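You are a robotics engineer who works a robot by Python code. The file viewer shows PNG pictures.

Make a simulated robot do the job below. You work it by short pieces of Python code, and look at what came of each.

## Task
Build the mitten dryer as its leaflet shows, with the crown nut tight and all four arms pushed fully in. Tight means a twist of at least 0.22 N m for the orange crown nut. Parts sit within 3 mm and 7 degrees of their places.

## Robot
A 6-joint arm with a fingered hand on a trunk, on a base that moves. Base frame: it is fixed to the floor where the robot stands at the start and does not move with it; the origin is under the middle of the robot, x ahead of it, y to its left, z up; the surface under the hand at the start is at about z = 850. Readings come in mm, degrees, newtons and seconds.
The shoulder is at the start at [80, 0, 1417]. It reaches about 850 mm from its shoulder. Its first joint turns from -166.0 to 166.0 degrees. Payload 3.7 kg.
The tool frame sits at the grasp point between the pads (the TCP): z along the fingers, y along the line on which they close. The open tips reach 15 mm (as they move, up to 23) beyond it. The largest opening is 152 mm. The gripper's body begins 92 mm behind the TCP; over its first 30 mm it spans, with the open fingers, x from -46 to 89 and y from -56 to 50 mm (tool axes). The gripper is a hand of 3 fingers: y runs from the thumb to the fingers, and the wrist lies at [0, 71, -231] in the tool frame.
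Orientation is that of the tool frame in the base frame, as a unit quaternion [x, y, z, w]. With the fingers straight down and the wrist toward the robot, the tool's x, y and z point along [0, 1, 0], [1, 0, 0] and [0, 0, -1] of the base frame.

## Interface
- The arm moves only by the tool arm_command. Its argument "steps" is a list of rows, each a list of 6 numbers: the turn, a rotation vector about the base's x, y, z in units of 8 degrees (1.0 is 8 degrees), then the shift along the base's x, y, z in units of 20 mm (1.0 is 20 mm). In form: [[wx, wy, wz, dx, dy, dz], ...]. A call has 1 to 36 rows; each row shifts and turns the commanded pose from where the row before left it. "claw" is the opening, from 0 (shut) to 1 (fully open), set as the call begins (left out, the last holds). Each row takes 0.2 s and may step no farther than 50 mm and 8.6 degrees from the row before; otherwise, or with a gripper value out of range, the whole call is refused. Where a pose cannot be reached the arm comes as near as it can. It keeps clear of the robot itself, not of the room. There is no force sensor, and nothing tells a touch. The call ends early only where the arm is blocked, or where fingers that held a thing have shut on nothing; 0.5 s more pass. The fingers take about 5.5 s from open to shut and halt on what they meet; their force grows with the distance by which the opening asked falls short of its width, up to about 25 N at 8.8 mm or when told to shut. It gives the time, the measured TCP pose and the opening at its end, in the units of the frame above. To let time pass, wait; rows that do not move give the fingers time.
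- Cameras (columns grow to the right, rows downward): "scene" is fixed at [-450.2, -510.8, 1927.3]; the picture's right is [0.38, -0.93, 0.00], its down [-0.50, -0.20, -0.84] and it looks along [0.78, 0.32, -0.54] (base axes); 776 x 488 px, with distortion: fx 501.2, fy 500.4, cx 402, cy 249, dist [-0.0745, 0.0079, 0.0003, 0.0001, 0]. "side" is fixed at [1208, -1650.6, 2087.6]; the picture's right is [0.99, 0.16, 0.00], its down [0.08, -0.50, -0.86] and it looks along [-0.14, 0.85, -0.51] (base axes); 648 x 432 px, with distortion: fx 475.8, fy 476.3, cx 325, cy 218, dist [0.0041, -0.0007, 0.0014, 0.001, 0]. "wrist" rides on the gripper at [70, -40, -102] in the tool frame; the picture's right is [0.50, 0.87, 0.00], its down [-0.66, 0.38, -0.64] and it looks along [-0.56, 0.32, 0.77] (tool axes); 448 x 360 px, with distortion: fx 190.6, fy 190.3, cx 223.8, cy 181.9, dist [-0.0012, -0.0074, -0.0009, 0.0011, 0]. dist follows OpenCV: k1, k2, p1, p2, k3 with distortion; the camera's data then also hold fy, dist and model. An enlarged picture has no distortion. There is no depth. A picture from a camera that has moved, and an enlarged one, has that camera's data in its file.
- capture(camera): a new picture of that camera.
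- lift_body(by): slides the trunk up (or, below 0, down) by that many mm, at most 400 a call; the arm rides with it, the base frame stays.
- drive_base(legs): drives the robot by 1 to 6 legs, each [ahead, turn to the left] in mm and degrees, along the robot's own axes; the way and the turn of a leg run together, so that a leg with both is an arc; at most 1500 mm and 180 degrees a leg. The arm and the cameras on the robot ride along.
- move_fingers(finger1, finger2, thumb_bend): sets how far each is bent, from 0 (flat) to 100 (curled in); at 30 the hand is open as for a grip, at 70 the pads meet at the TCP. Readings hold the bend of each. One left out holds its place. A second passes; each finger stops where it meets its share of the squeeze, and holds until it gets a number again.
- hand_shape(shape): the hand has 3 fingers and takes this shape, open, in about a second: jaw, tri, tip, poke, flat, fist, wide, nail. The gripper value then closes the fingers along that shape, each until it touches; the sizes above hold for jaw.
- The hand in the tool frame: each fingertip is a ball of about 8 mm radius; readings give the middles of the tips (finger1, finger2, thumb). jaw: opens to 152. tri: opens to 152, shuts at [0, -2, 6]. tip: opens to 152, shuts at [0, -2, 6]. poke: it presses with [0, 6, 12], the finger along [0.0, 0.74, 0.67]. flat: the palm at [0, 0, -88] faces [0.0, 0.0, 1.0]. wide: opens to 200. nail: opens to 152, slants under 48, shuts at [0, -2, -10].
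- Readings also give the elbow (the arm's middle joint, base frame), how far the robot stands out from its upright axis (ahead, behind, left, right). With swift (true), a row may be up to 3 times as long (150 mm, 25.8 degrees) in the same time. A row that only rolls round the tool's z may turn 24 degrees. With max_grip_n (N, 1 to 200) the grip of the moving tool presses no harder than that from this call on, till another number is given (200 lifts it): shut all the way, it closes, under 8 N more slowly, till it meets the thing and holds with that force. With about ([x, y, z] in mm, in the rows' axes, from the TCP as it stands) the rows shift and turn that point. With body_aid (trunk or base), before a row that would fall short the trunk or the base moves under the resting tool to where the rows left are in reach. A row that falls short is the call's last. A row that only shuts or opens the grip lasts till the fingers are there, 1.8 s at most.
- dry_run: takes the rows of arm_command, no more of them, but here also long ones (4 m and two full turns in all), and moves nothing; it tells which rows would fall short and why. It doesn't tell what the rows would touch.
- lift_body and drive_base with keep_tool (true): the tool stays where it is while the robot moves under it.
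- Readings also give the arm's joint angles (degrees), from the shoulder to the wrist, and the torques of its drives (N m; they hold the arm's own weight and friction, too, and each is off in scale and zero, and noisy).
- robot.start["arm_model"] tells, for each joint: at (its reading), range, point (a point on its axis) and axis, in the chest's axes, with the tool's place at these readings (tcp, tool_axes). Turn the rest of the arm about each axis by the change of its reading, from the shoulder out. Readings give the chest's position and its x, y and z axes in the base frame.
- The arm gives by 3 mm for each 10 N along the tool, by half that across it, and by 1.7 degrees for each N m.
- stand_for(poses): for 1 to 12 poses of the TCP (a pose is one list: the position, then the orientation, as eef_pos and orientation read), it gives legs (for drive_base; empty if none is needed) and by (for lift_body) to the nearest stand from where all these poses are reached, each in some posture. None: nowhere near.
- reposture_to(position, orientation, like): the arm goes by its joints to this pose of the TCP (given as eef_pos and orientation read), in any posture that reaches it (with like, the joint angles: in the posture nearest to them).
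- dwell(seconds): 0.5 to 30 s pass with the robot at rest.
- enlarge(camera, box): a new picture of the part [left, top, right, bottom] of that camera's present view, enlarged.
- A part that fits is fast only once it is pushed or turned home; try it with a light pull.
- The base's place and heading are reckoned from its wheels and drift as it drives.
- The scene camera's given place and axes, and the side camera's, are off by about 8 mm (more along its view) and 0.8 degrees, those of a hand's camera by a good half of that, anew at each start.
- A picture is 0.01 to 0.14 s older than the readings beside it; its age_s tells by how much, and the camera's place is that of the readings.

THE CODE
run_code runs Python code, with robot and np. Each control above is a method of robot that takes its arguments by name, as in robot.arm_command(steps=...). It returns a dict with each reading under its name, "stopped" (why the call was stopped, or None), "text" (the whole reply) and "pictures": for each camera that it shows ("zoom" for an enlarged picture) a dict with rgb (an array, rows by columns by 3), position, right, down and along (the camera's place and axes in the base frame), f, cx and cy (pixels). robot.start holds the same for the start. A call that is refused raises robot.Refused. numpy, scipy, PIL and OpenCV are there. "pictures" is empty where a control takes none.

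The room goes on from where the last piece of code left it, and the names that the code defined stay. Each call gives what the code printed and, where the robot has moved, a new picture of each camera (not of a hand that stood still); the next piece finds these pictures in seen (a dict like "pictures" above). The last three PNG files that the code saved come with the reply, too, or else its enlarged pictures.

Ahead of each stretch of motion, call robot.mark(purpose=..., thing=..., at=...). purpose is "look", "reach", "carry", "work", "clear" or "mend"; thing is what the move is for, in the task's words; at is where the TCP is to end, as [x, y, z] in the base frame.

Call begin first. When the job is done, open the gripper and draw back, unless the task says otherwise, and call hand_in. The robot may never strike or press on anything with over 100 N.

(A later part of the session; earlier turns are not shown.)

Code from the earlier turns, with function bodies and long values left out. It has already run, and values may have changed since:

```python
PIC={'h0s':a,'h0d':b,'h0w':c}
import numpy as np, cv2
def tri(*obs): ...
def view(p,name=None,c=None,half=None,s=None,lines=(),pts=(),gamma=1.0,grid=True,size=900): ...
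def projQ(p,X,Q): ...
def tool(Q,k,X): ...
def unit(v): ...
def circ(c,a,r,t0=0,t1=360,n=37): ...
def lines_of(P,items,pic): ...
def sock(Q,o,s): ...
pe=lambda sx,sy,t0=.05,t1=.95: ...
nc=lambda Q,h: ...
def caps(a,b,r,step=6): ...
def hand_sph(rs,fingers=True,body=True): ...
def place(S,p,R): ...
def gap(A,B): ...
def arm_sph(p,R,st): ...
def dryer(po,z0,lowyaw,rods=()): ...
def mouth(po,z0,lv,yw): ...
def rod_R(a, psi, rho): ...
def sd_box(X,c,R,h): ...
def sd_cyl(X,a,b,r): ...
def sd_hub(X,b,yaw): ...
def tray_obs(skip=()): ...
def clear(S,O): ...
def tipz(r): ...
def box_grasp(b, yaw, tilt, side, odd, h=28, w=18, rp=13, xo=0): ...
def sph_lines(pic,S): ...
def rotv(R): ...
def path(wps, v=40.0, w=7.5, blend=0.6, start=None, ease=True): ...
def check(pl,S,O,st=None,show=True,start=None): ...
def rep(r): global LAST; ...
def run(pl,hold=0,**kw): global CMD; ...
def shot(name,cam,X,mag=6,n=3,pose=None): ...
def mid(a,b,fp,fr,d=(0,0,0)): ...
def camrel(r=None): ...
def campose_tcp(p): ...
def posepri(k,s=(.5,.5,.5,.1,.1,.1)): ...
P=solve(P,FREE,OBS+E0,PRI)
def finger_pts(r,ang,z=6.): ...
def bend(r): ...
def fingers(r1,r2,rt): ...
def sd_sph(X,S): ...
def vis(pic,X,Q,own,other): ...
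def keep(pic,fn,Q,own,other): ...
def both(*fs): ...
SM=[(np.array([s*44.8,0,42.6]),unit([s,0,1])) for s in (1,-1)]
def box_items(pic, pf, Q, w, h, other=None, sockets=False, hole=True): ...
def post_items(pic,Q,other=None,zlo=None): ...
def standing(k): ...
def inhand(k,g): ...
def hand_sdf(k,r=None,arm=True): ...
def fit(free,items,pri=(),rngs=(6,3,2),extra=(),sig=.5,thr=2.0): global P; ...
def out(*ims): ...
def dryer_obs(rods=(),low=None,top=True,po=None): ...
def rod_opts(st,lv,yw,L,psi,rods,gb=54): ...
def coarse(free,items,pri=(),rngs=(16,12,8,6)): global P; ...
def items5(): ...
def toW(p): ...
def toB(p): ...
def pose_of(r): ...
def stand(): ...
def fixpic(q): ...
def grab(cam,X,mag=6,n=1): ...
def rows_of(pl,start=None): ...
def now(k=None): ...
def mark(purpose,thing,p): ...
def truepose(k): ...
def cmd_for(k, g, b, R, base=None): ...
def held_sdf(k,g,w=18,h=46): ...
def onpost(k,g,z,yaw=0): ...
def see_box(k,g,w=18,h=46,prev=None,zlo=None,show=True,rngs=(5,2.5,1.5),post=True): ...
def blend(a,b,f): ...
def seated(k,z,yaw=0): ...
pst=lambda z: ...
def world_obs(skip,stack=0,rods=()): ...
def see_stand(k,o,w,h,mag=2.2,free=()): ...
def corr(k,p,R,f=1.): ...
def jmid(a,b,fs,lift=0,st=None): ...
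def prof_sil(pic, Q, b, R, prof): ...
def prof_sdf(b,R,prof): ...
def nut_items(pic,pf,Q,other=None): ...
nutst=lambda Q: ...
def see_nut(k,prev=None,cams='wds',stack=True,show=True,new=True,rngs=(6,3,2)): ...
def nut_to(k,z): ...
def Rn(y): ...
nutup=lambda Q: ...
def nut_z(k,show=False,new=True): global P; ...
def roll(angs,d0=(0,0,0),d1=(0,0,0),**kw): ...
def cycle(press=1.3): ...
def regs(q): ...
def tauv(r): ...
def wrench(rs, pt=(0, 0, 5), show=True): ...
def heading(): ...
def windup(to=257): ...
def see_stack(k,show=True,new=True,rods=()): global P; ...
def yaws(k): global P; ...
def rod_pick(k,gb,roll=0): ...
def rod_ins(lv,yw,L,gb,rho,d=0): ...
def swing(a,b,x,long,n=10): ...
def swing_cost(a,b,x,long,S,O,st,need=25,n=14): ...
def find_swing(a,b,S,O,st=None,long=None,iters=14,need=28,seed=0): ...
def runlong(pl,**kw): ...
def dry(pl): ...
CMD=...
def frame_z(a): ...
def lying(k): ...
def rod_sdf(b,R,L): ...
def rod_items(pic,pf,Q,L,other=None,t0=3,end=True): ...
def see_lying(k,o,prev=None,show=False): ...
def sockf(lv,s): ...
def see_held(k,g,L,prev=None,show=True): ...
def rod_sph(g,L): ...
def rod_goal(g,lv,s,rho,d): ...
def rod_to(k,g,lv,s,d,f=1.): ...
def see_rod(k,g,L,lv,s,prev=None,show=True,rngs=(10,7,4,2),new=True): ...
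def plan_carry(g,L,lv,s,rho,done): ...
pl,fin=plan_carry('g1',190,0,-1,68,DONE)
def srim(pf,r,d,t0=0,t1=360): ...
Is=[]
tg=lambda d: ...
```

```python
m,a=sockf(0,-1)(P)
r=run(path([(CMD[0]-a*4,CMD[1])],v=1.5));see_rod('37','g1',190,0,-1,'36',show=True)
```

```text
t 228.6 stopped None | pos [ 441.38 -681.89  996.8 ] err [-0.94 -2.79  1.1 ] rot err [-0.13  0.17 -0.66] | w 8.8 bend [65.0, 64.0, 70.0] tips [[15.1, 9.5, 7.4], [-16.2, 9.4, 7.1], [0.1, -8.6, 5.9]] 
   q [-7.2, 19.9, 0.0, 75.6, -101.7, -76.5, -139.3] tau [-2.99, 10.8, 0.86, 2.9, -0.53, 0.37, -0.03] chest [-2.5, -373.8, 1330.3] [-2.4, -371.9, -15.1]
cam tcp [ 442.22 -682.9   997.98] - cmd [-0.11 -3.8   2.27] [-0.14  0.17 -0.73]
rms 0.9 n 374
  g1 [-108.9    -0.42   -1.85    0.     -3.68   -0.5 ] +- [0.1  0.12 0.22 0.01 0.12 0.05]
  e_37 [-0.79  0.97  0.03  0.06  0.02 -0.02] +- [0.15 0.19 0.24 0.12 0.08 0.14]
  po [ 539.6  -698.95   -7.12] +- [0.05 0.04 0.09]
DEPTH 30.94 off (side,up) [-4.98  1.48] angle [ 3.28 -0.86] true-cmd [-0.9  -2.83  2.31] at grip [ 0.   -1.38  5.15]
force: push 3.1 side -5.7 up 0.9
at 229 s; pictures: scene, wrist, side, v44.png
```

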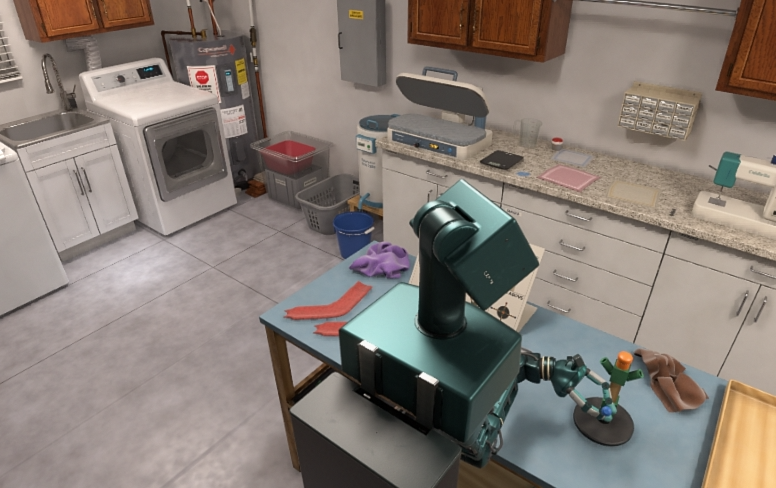

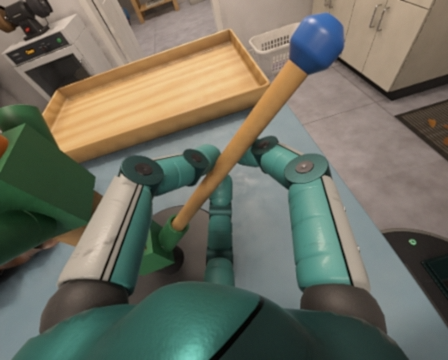

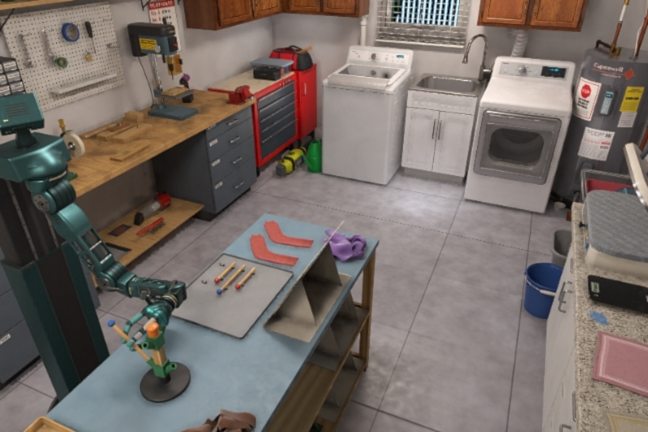

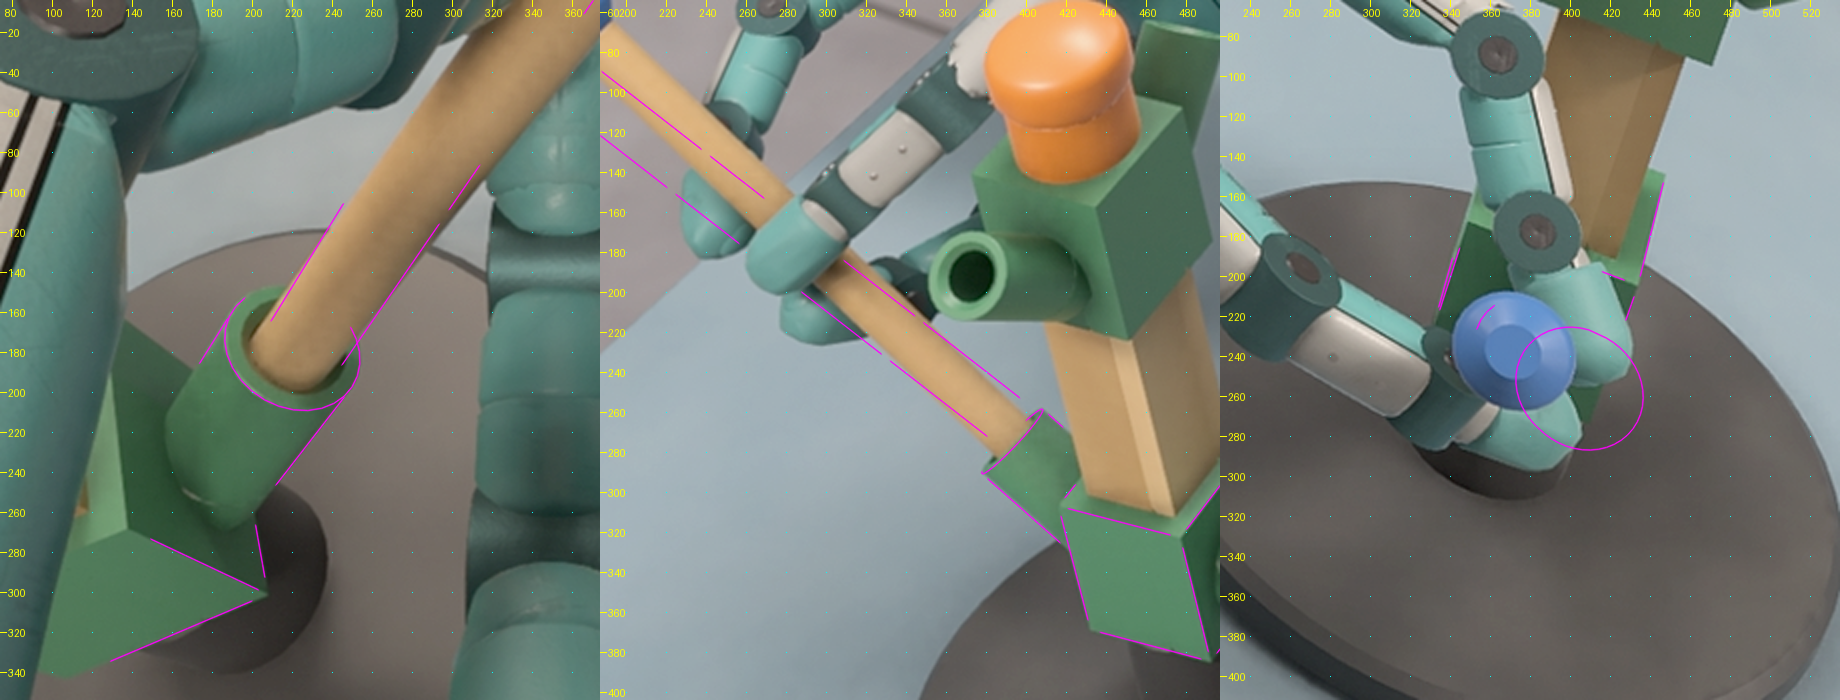

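```python
def knob_uv(pic,col):
    im=PIC[pic]['rgb'].astype(int);r,g,b=im[...,0],im[...,1],im[...,2]
    M_=((b-r>45)&(b-g>25)) if col=='b' else ((r-g>60)&(r-b>60)&(g-b<22))
    n,lab,st_,ce=cv2.connectedComponentsWithStats(cv2.morphologyEx(M_.astype(np.uint8),cv2.MORPH_CLOSE,np.ones((7,7),np.uint8)))
    if n<2 or st_[1:,4].max()<300: return None
    return ce[1+st_[1:,4].argmax()]
def init_rod(k,g,L,lv,s):
    ob=[(PIC[c+k],knob_uv(c+k,'b' if L>150 else 'r')) for c in ('wa','d','s')];X,e=tri(*[o for o in ob if o[1] is not None]);m,a=sockf(lv,s)(P);d=unit(X-(m-14*a));t,Rt=truepose(k)
    P[g]=np.r_[Rt.T@(X-d*L-t),np.degrees(np.cross([1,0,0],Rt.T@d))];print('knob',X,e)
P['e_37']=P['e_36'].copy();P['po']=np.array([539.45,-698.93,-6.95]);init_rod('37','g1',190,0,-1);see_rod('37','g1',190,0,-1,new=False)
```

```text
knob [ 383.67 -671.74 1057.93] [0.84, 0.81, 0.26]
rms 0.45 n 563
  g1 [-106.22   -1.47    3.07   -0.      1.92    0.64] +- [0.06 0.08 0.13 0.01 0.08 0.04]
  e_37 [-0.7   0.23 -1.04  0.22 -0.01  0.04] +- [0.11 0.11 0.12 0.14 0.07 0.15]
  po [ 539.4  -698.92   -7.12] +- [0.06 0.04 0.08]
DEPTH 29.29 off (side,up) [0.4  0.11] angle [-2.16  0.2 ] true-cmd [-0.8  -3.57  1.23] at grip [ 0.   -0.27 -0.48]
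force: push 3.1 side -5.7 up 0.9
at 229 s; pictures: v45.png
```

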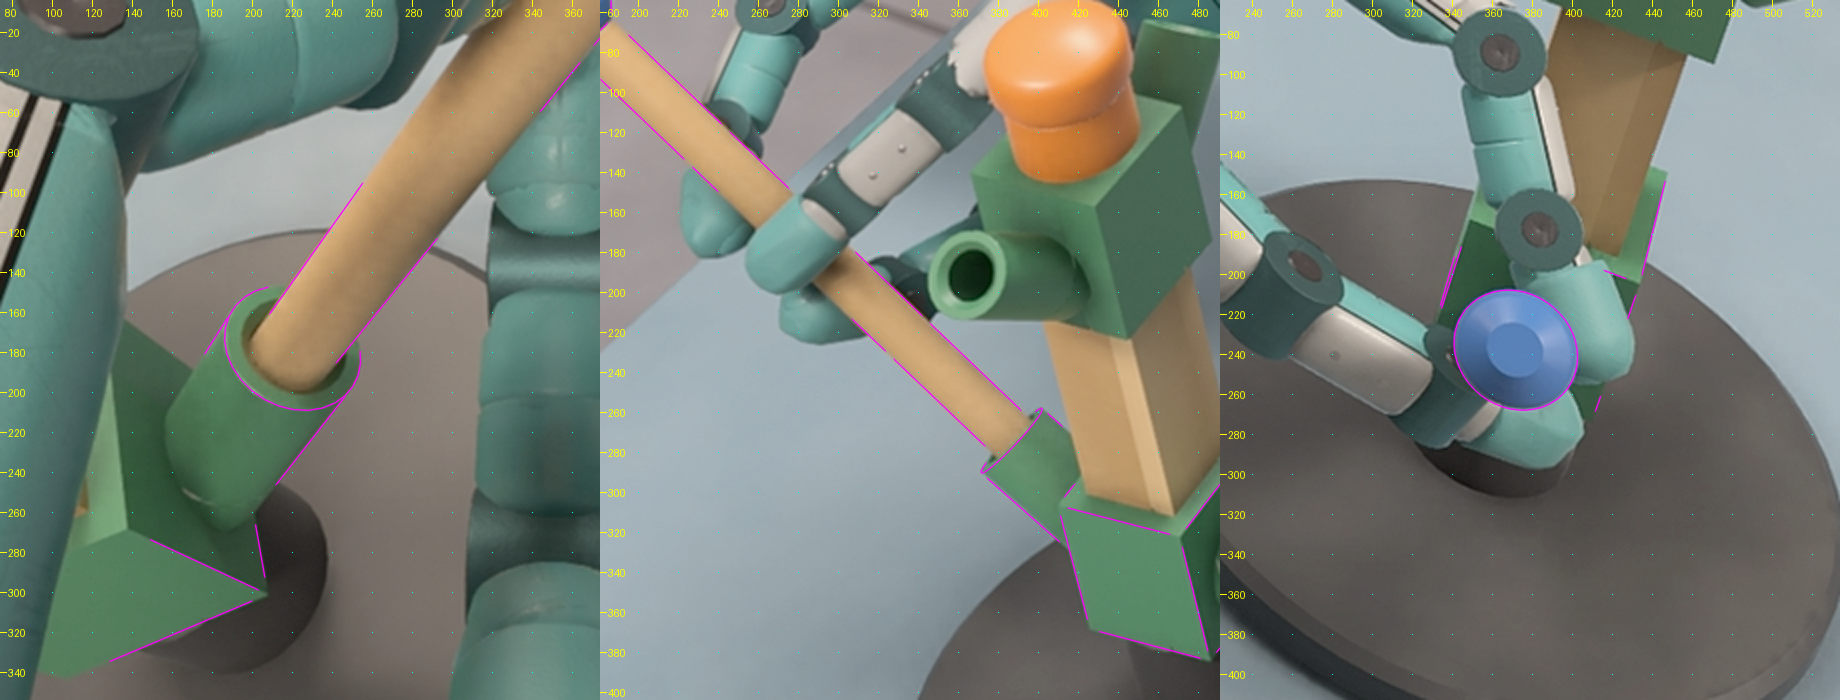

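```python
mark('mend','first blue arm',CMD[0])
p0,Rc=CMD;tgt=(p0+Rc@[0,1.7,-1.8],Rc)
r=run([CMD,tgt],claw=0.25)
P['g1']=np.array([-105,-4.5,7.8,0,0,0.]);see_rod('38','g1',190,0,-1,'36',show=False)
```

```text
t 230.3 stopped None | pos [ 443.27 -677.08  995.5 ] err [ 1.28 -0.36  0.43] rot err [-0.24  0.25 -0.78] | w 38.0 bend [60.0, 60.0, 60.0] tips [[23.9, 14.4, 5.9], [-24.1, 14.1, 6.1], [-0.1, -27.4, 6.1]] 
   q [-7.9, 20.0, 0.0, 75.3, -101.8, -77.1, -139.1] tau [0.16, 11.24, 0.59, 3.96, -0.96, 0.2, -0.15] chest [-2.9, -372.4, 1330.1] [-2.4, -371.9, -15.1]
cam tcp [ 444.5  -675.77  996.5 ] - cmd [2.52 0.96 1.43] [-0.22  0.21 -0.61]
rms 0.67 n 565
  g1 [-105.06   -3.24    8.47   -0.     -0.94    1.35] +- [0.09 0.09 0.13 0.01 0.09 0.04]
  e_38 [-1.01 -0.99  0.09  0.16  0.08  0.26] +- [0.14 0.15 0.13 0.1  0.08 0.12]
  po [ 539.4  -698.93   -6.93] +- [0.05 0.04 0.09]
DEPTH 29.21 off (side,up) [-0.38  0.16] angle [ 0.21 -1.45] true-cmd [ 1.51 -0.03  1.51] at grip [ 0.   -0.76 10.19]
force: push -0.0 side 1.3 up 1.4
at 230 s; pictures: scene, wrist, side, 820_zoom.png, 822_zoom.png, 823_zoom.png
```

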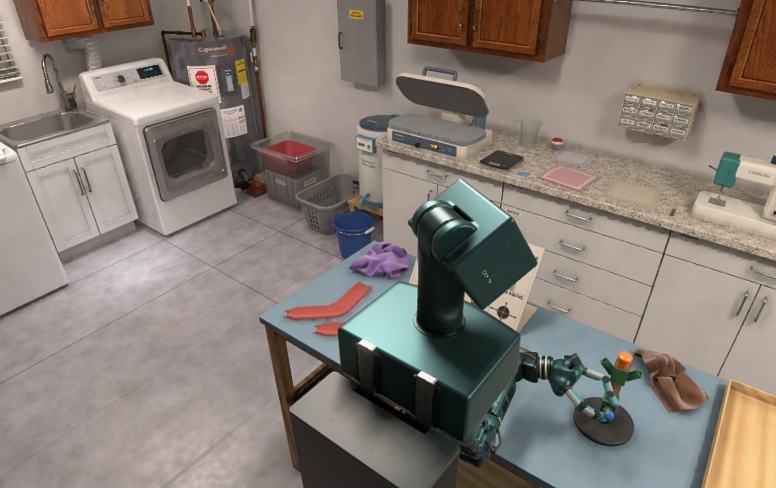

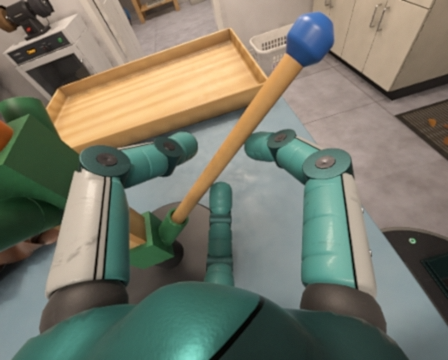

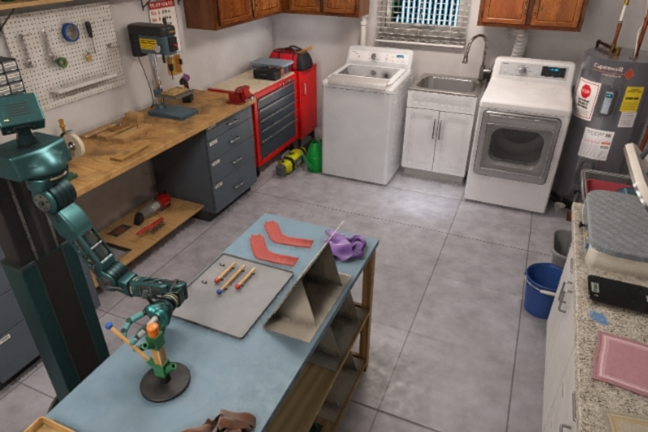

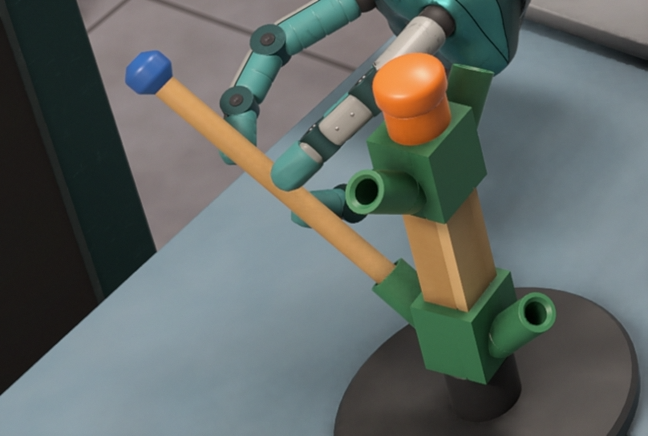

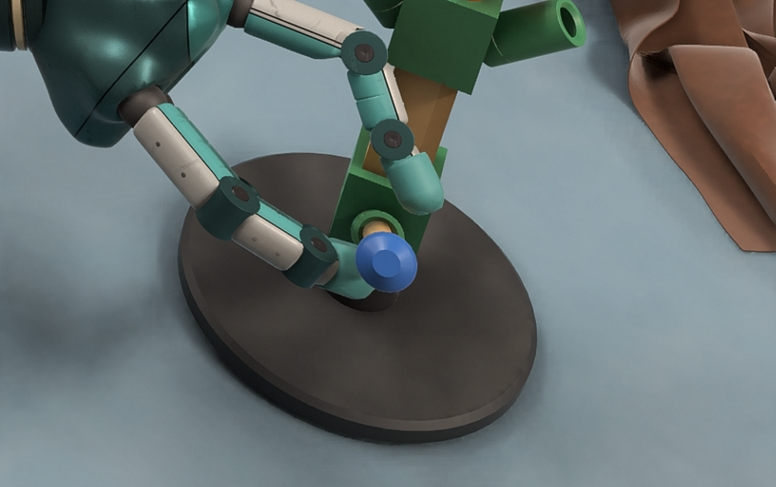

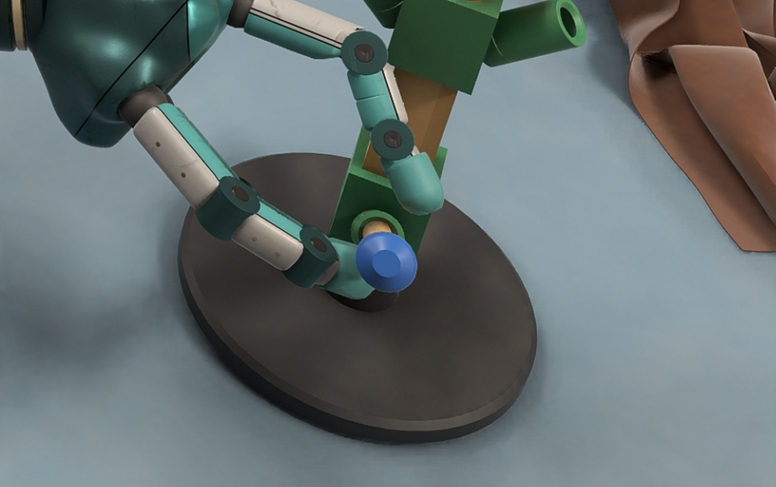

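```python
p0,Rc=CMD;tgt=(p0+Rc@[0,1.2,2.0],Rc)
r=run([tgt,tgt],claw=0.0)
P['g1']=np.array([-105,-4.5,6.5,0,0,0.]);see_rod('39','g1',190,0,-1,'38',show=True)
```

```text
t 231.2 stopped None | pos [ 440.77 -677.69  994.8 ] err [0.27 0.26 1.05] rot err [-0.24  0.25 -0.78] | w 15.4 bend [66.0, 65.0, 66.0] tips [[14.0, 8.1, 6.9], [-16.0, 9.0, 6.5], [0.6, -17.7, 7.0]] 
   q [-7.6, 19.7, 0.0, 75.6, -101.8, -76.9, -139.0] tau [0.0, 11.03, 0.86, 3.48, -0.9, 0.17, -0.19] chest [-3.0, -372.4, 1330.1] [-2.4, -371.9, -15.1]
cam tcp [ 441.59 -678.72  994.82] - cmd [ 1.09 -0.77  1.08] [-0.31  0.21 -0.69]
rms 0.49 n 595
  g1 [-105.28   -4.75    5.32   -0.     -2.43    0.11] +- [0.08 0.07 0.14 0.01 0.09 0.04]
  e_39 [-0.16  0.42  0.13  0.17  0.01  0.19] +- [0.13 0.12 0.11 0.13 0.07 0.13]
  po [ 539.38 -698.94   -6.98] +- [0.05 0.05 0.09]
DEPTH 29.28 off (side,up) [-0.63  0.43] angle [ 1.93 -0.94] true-cmd [ 0.93 -0.35  1.21] at grip [ 0.   -4.55  9.78]
force: push 1.1 side 0.8 up 1.2
at 231 s; pictures: scene, wrist, side, v46.png
```

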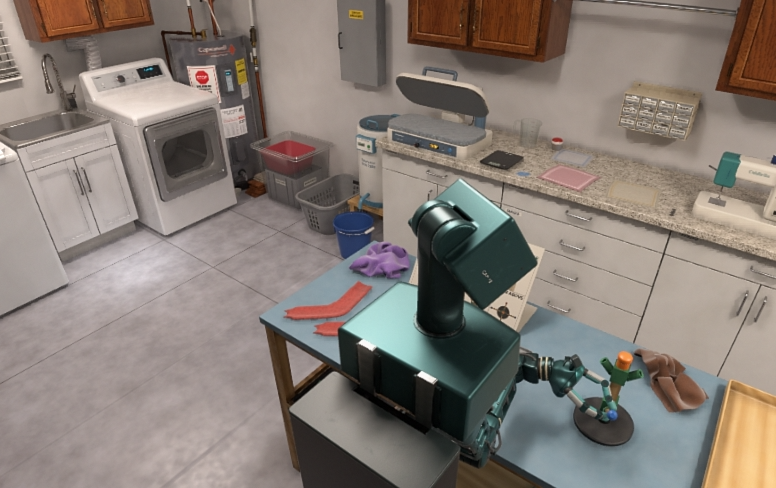

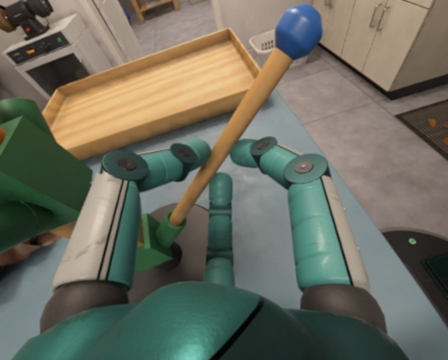

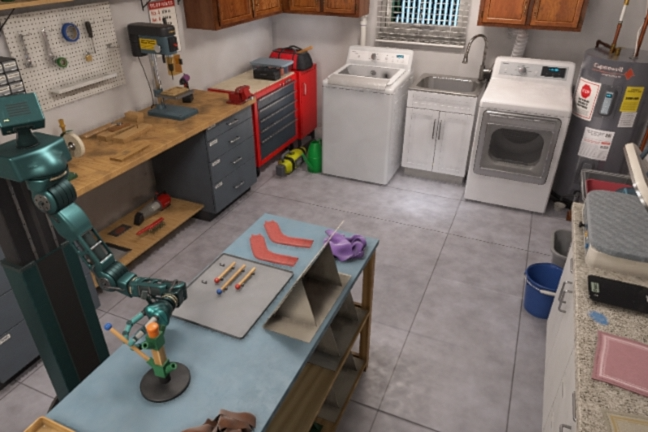

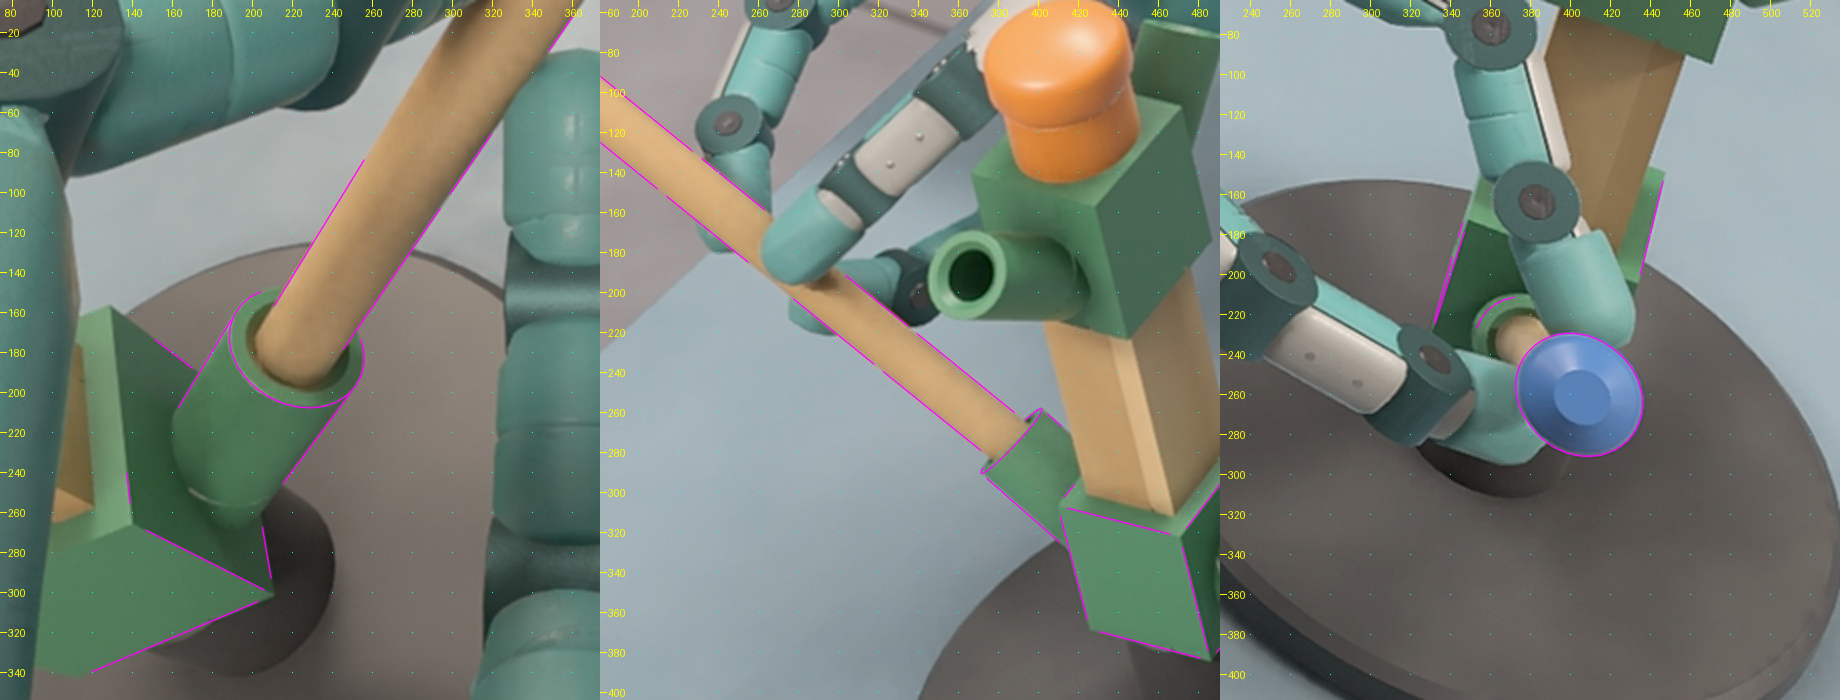

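```python
r=rep(robot.dwell(seconds=.5));see_rod('40','g1',190,0,-1,'39',show=False)
shot('t40','wrist',tool(P,'40',[0,-4,6]),3.5,2,'40');shot('t40d','side',tool(P,'40',[0,-4,6]),6,2)
out(view(PIC['t40'],s=2,pts=list(tool(P,'40',r['fingertips']))),view(PIC['s40'],c=tool(P,'40',[0,-4,6]),half=90,s=4,pts=list(tool(P,'40',r['fingertips']))))
```

```text
t 231.7 stopped None | pos [ 440.97 -677.19  994.7 ] err [0.47 0.76 0.95] rot err [-0.24  0.25 -0.78] | w 10.7 bend [68.0, 68.0, 65.0] tips [[9.6, 5.8, 6.1], [-10.1, 5.5, 7.7], [-0.2, -19.3, 7.0]] 
   q [-7.7, 19.7, 0.0, 75.6, -101.8, -76.9, -139.1] tau [0.05, 11.02, 0.41, 3.87, -1.13, 0.19, -0.2] chest [-2.9, -372.3, 1330.1] [-2.4, -371.9, -15.1]
cam tcp [ 441.79 -678.18  994.8 ] - cmd [ 1.29 -0.23  1.05] [-0.29  0.22 -0.68]
rms 0.47 n 585
  g1 [-105.15   -4.62    6.02   -0.     -2.08   -1.24] +- [0.09 0.07 0.14 0.01 0.1  0.04]
  e_40 [-0.11  0.45  0.16  0.18  0.04  0.17] +- [0.13 0.14 0.12 0.13 0.07 0.13]
  po [ 539.4  -698.94   -6.94] +- [0.06 0.05 0.09]
DEPTH 29.25 off (side,up) [-0.67  0.07] angle [2.11 0.49] true-cmd [1.18 0.22 1.21] at grip [ 0.   -6.9   9.84]
force: push -0.6 side 1.0 up 1.0
at 232 s; pictures: scene, wrist, side, v47.png
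```

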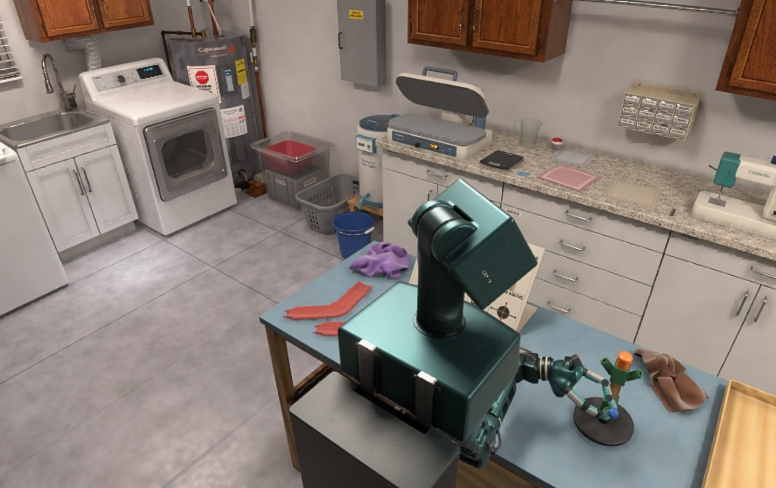

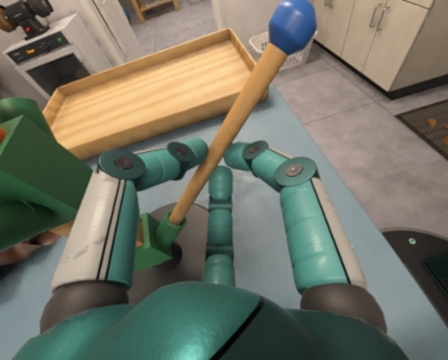

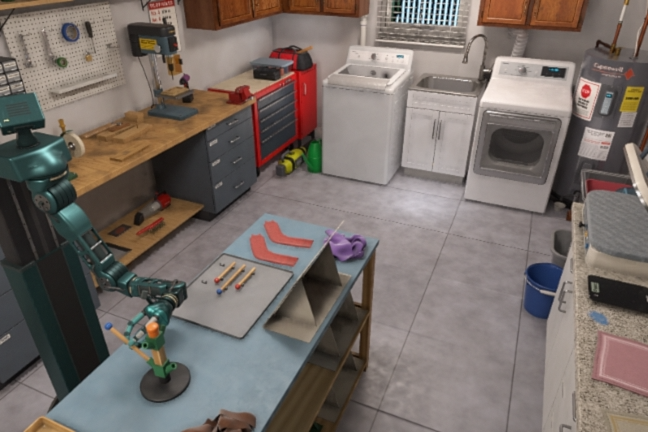

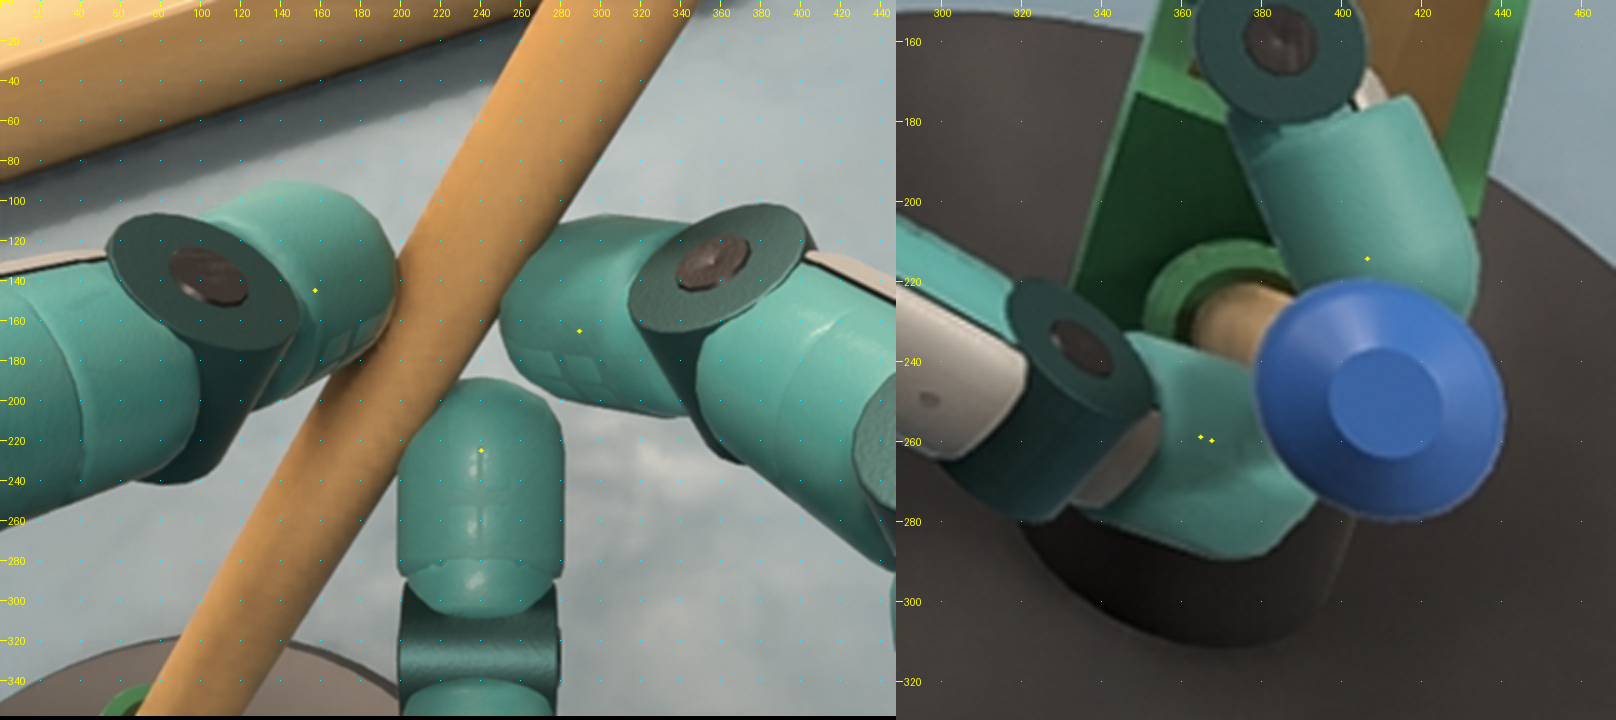

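```python
mark('work','first blue arm',CMD[0]-a*4)
r=run(path([(CMD[0]-a*4.5+CMD[1]@[0,-.8,.8],CMD[1])],v=2));P['g1'][0]+=1;see_rod('41','g1',190,0,-1,'40',show=True)
```

```text
t 233.0 stopped None | pos [ 440.47 -678.29  994.4 ] err [-3.37  1.14  3.52] rot err [-0.39  0.26 -0.89] | w 11.3 bend [72.0, 71.0, 64.0] tips [[5.6, 2.4, 4.2], [-6.1, 3.1, 5.8], [0.0, -18.5, 5.7]] 
   q [-7.5, 20.2, 0.0, 74.4, -102.1, -77.1, -138.4] tau [0.59, 11.84, 0.55, 2.94, -0.32, 1.42, 0.38] chest [-3.7, -371.6, 1328.8] [-2.5, -371.9, -15.1]
cam tcp [ 442.77 -676.88  996.01] - cmd [-1.06  2.55  5.13] [-0.44  0.25 -0.93]
rms 0.48 n 581
  g1 [-104.6    -4.3     5.31   -0.     -2.39   -1.71] +- [0.08 0.07 0.14 0.01 0.09 0.03]
  e_41 [-0.8  -1.23 -1.57  0.13  0.01  0.2 ] +- [0.12 0.13 0.12 0.12 0.06 0.13]
  po [ 539.39 -698.88   -6.75] +- [0.06 0.05 0.09]
DEPTH 29.28 off (side,up) [-0.59 -0.02] angle [2.14 0.78] true-cmd [-1.87  1.32  3.57] at grip [ 0.   -7.43  9.67]
force: push 6.4 side 5.6 up 2.9
at 233 s; pictures: scene, wrist, side, v48.png
```

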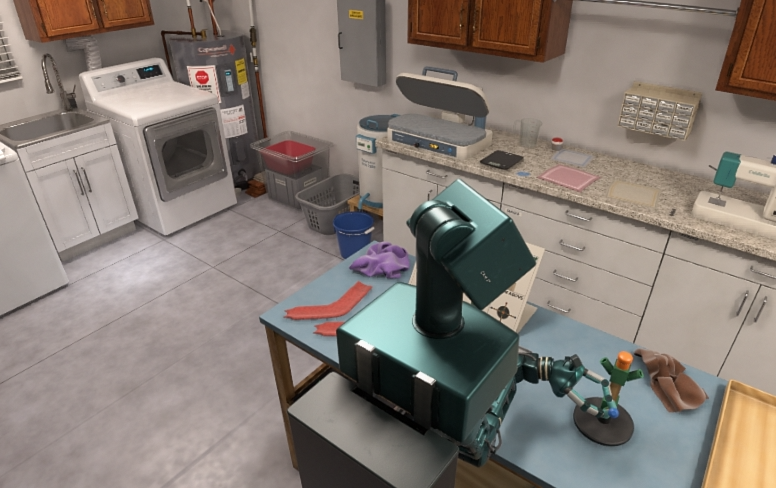

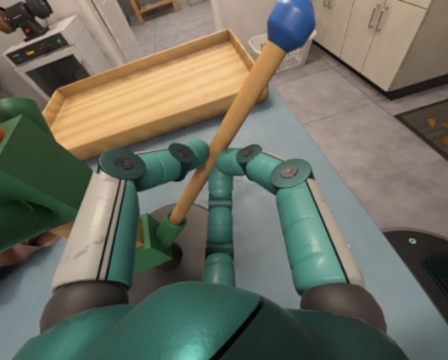

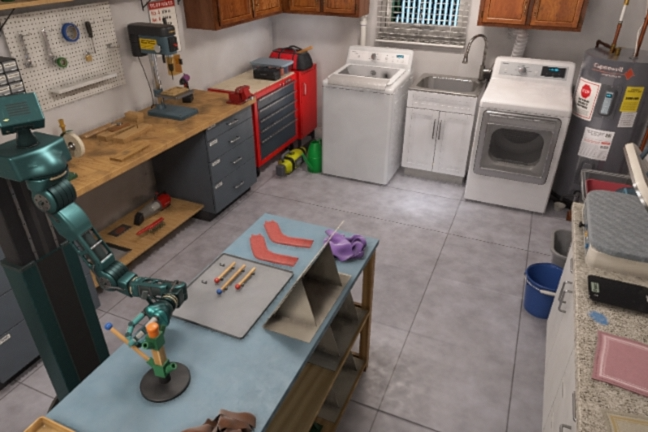

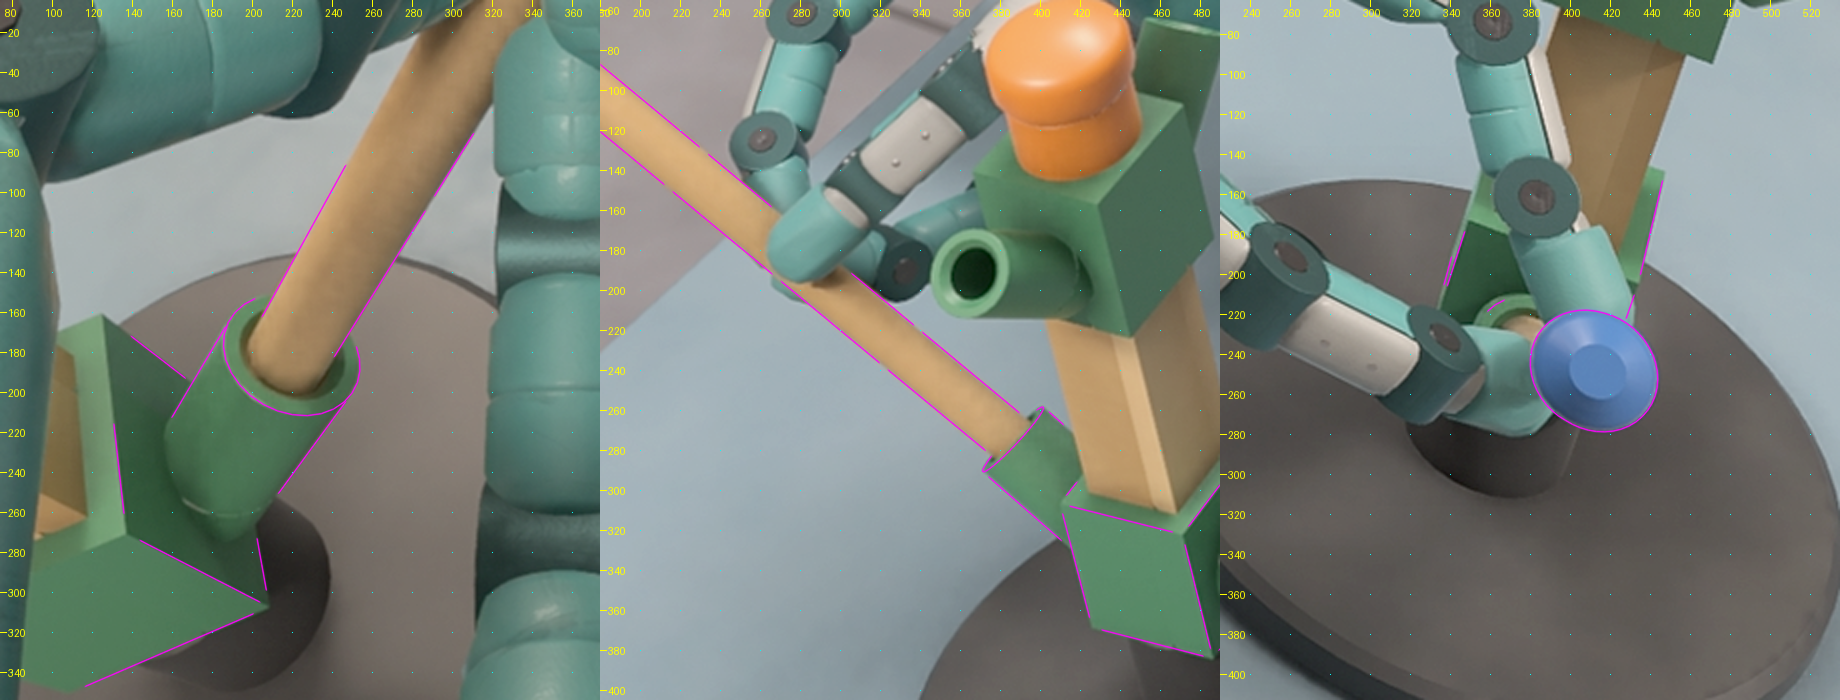

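```python
r=run(path([(CMD[0]-a*2.5+CMD[1]@[0,2.8,-4.8],CMD[1])],v=2.5));P['g1']=np.array([-104.,-6.5,8.5,0,-.7,-.4]);see_rod('42','g1',190,0,-1,'41',show=True,rngs=(16,12,8,4,2))
```

```text
t 234.3 stopped None | pos [ 442.16 -673.69  994.  ] err [-3.57  0.44  5.44] rot err [-0.54  0.04 -0.97] | w 11.7 bend [71.0, 71.0, 65.0] tips [[5.6, 2.4, 4.2], [-5.0, 3.0, 4.7], [-0.2, -17.2, 5.8]] 
   q [-8.1, 20.5, 0.0, 73.6, -102.4, -77.9, -138.0] tau [-1.58, 11.15, 0.9, 2.19, 0.35, 1.09, 0.34] chest [-3.7, -370.9, 1328.7] [-2.4, -371.9, -15.1]
cam tcp [ 443.8  -673.75  993.16] - cmd [-1.93  0.37  4.61] [-0.5   0.16 -1.04]
rms 0.48 n 575
  g1 [-103.45   -5.57    8.94    0.     -1.31   -0.93] +- [0.08 0.07 0.14 0.01 0.09 0.03]
  e_42 [-0.09 -0.75  0.51  0.08 -0.05  0.16] +- [0.13 0.13 0.12 0.12 0.07 0.13]
  po [ 539.63 -698.99   -6.98] +- [0.05 0.05 0.09]
DEPTH 29.31 off (side,up) [-0.25  0.22] angle [0.84 0.31] true-cmd [-2.02 -0.37  5.12] at grip [ 0.   -7.25 11.3 ]
force: push 8.7 side -0.5 up 1.7
at 234 s; pictures: scene, wrist, side, v49.png
```

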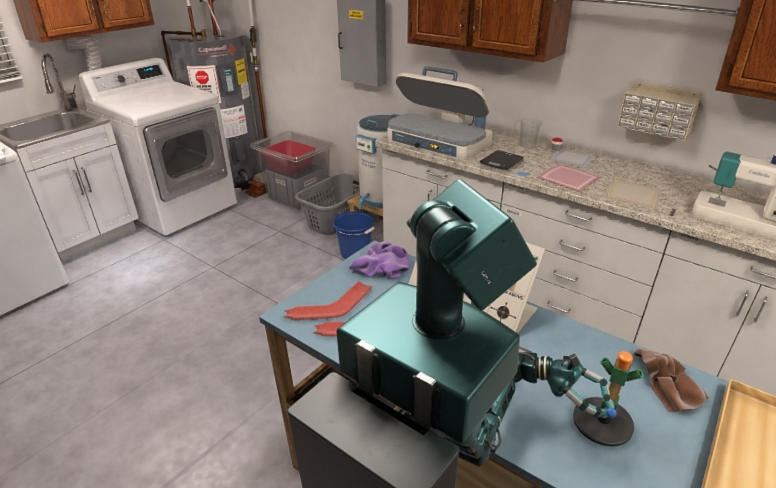

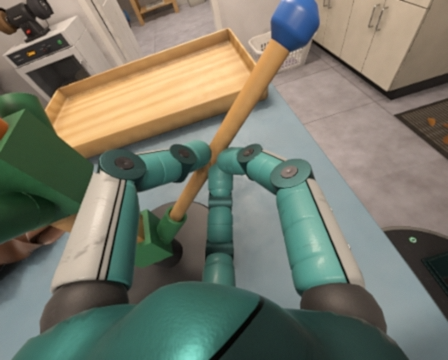

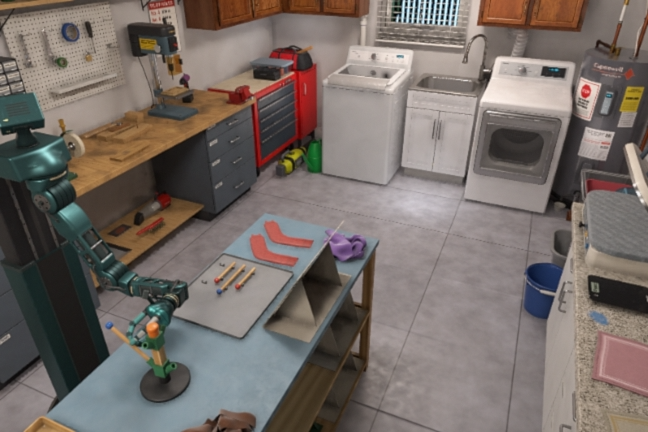

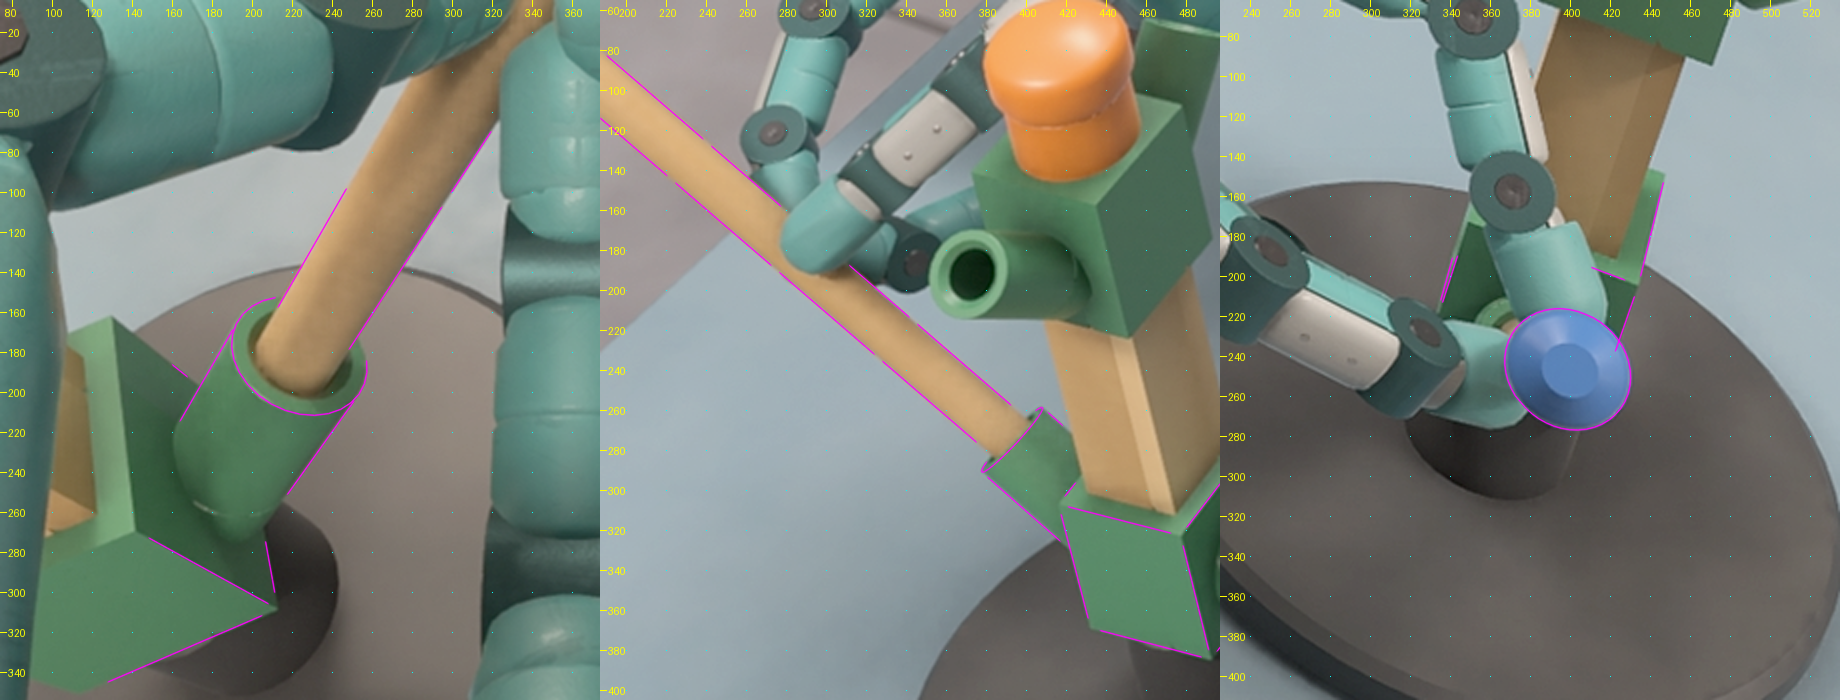

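```python
import inspect
p=CMD[0]+a*8.2
mark('work','blue arm',p)
r=run(path([(p,CMD[1])],v=3),hold=1);rep(r)
see_rod('43','g1',190,0,-1,'42')
```

```text
t 235.9 stopped None | pos [ 440.96 -673.79  994.7 ] err [ 0.99 -0.4   0.34] rot err [-0.22  0.16 -0.62] | w 11.2 bend [71.0, 71.0, 65.0] tips [[6.3, 4.2, 5.1], [-5.9, 4.1, 4.1], [-0.2, -17.2, 5.8]] 
   q [-8.2, 19.5, 0.0, 76.0, -101.7, -77.3, -139.4] tau [0.03, 10.93, 1.36, 3.48, -1.0, 0.13, -0.2] chest [-1.7, -371.7, 1329.1] [-2.4, -371.9, -15.1]
t 235.9 stopped None | pos [ 440.96 -673.79  994.7 ] err [ 0.99 -0.4   0.34] rot err [-0.22  0.16 -0.62] | w 11.2 bend [71.0, 71.0, 65.0] tips [[6.3, 4.2, 5.1], [-5.9, 4.1, 4.1], [-0.2, -17.2, 5.8]] 
   q [-8.2, 19.5, 0.0, 76.0, -101.7, -77.3, -139.4] tau [0.03, 10.93, 1.36, 3.48, -1.0, 0.13, -0.2] chest [-1.7, -371.7, 1329.1] [-2.4, -371.9, -15.1]
cam tcp [ 441.12 -673.69  995.21] - cmd [ 1.14 -0.3   0.85] [-0.23  0.21 -0.59]
rms 0.5 n 579
  g1 [-103.81   -6.1     9.35   -0.     -2.33   -0.71] +- [0.08 0.07 0.14 0.01 0.09 0.03]
  e_43 [ 0.13 -0.43  0.28  0.11  0.02  0.11] +- [0.13 0.13 0.12 0.12 0.07 0.13]
  po [ 539.4  -698.93   -6.93] +- [0.06 0.05 0.08]
DEPTH 26.91 off (side,up) [-0.58 -0.01] angle [ 2.14 -0.13] true-cmd [ 1.27 -0.73  1.13] at grip [ 0.   -7.38 13.57]
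force: push 0.7 side 0.8 up 1.1
at 236 s; pictures: scene, wrist, side, v50.png
```

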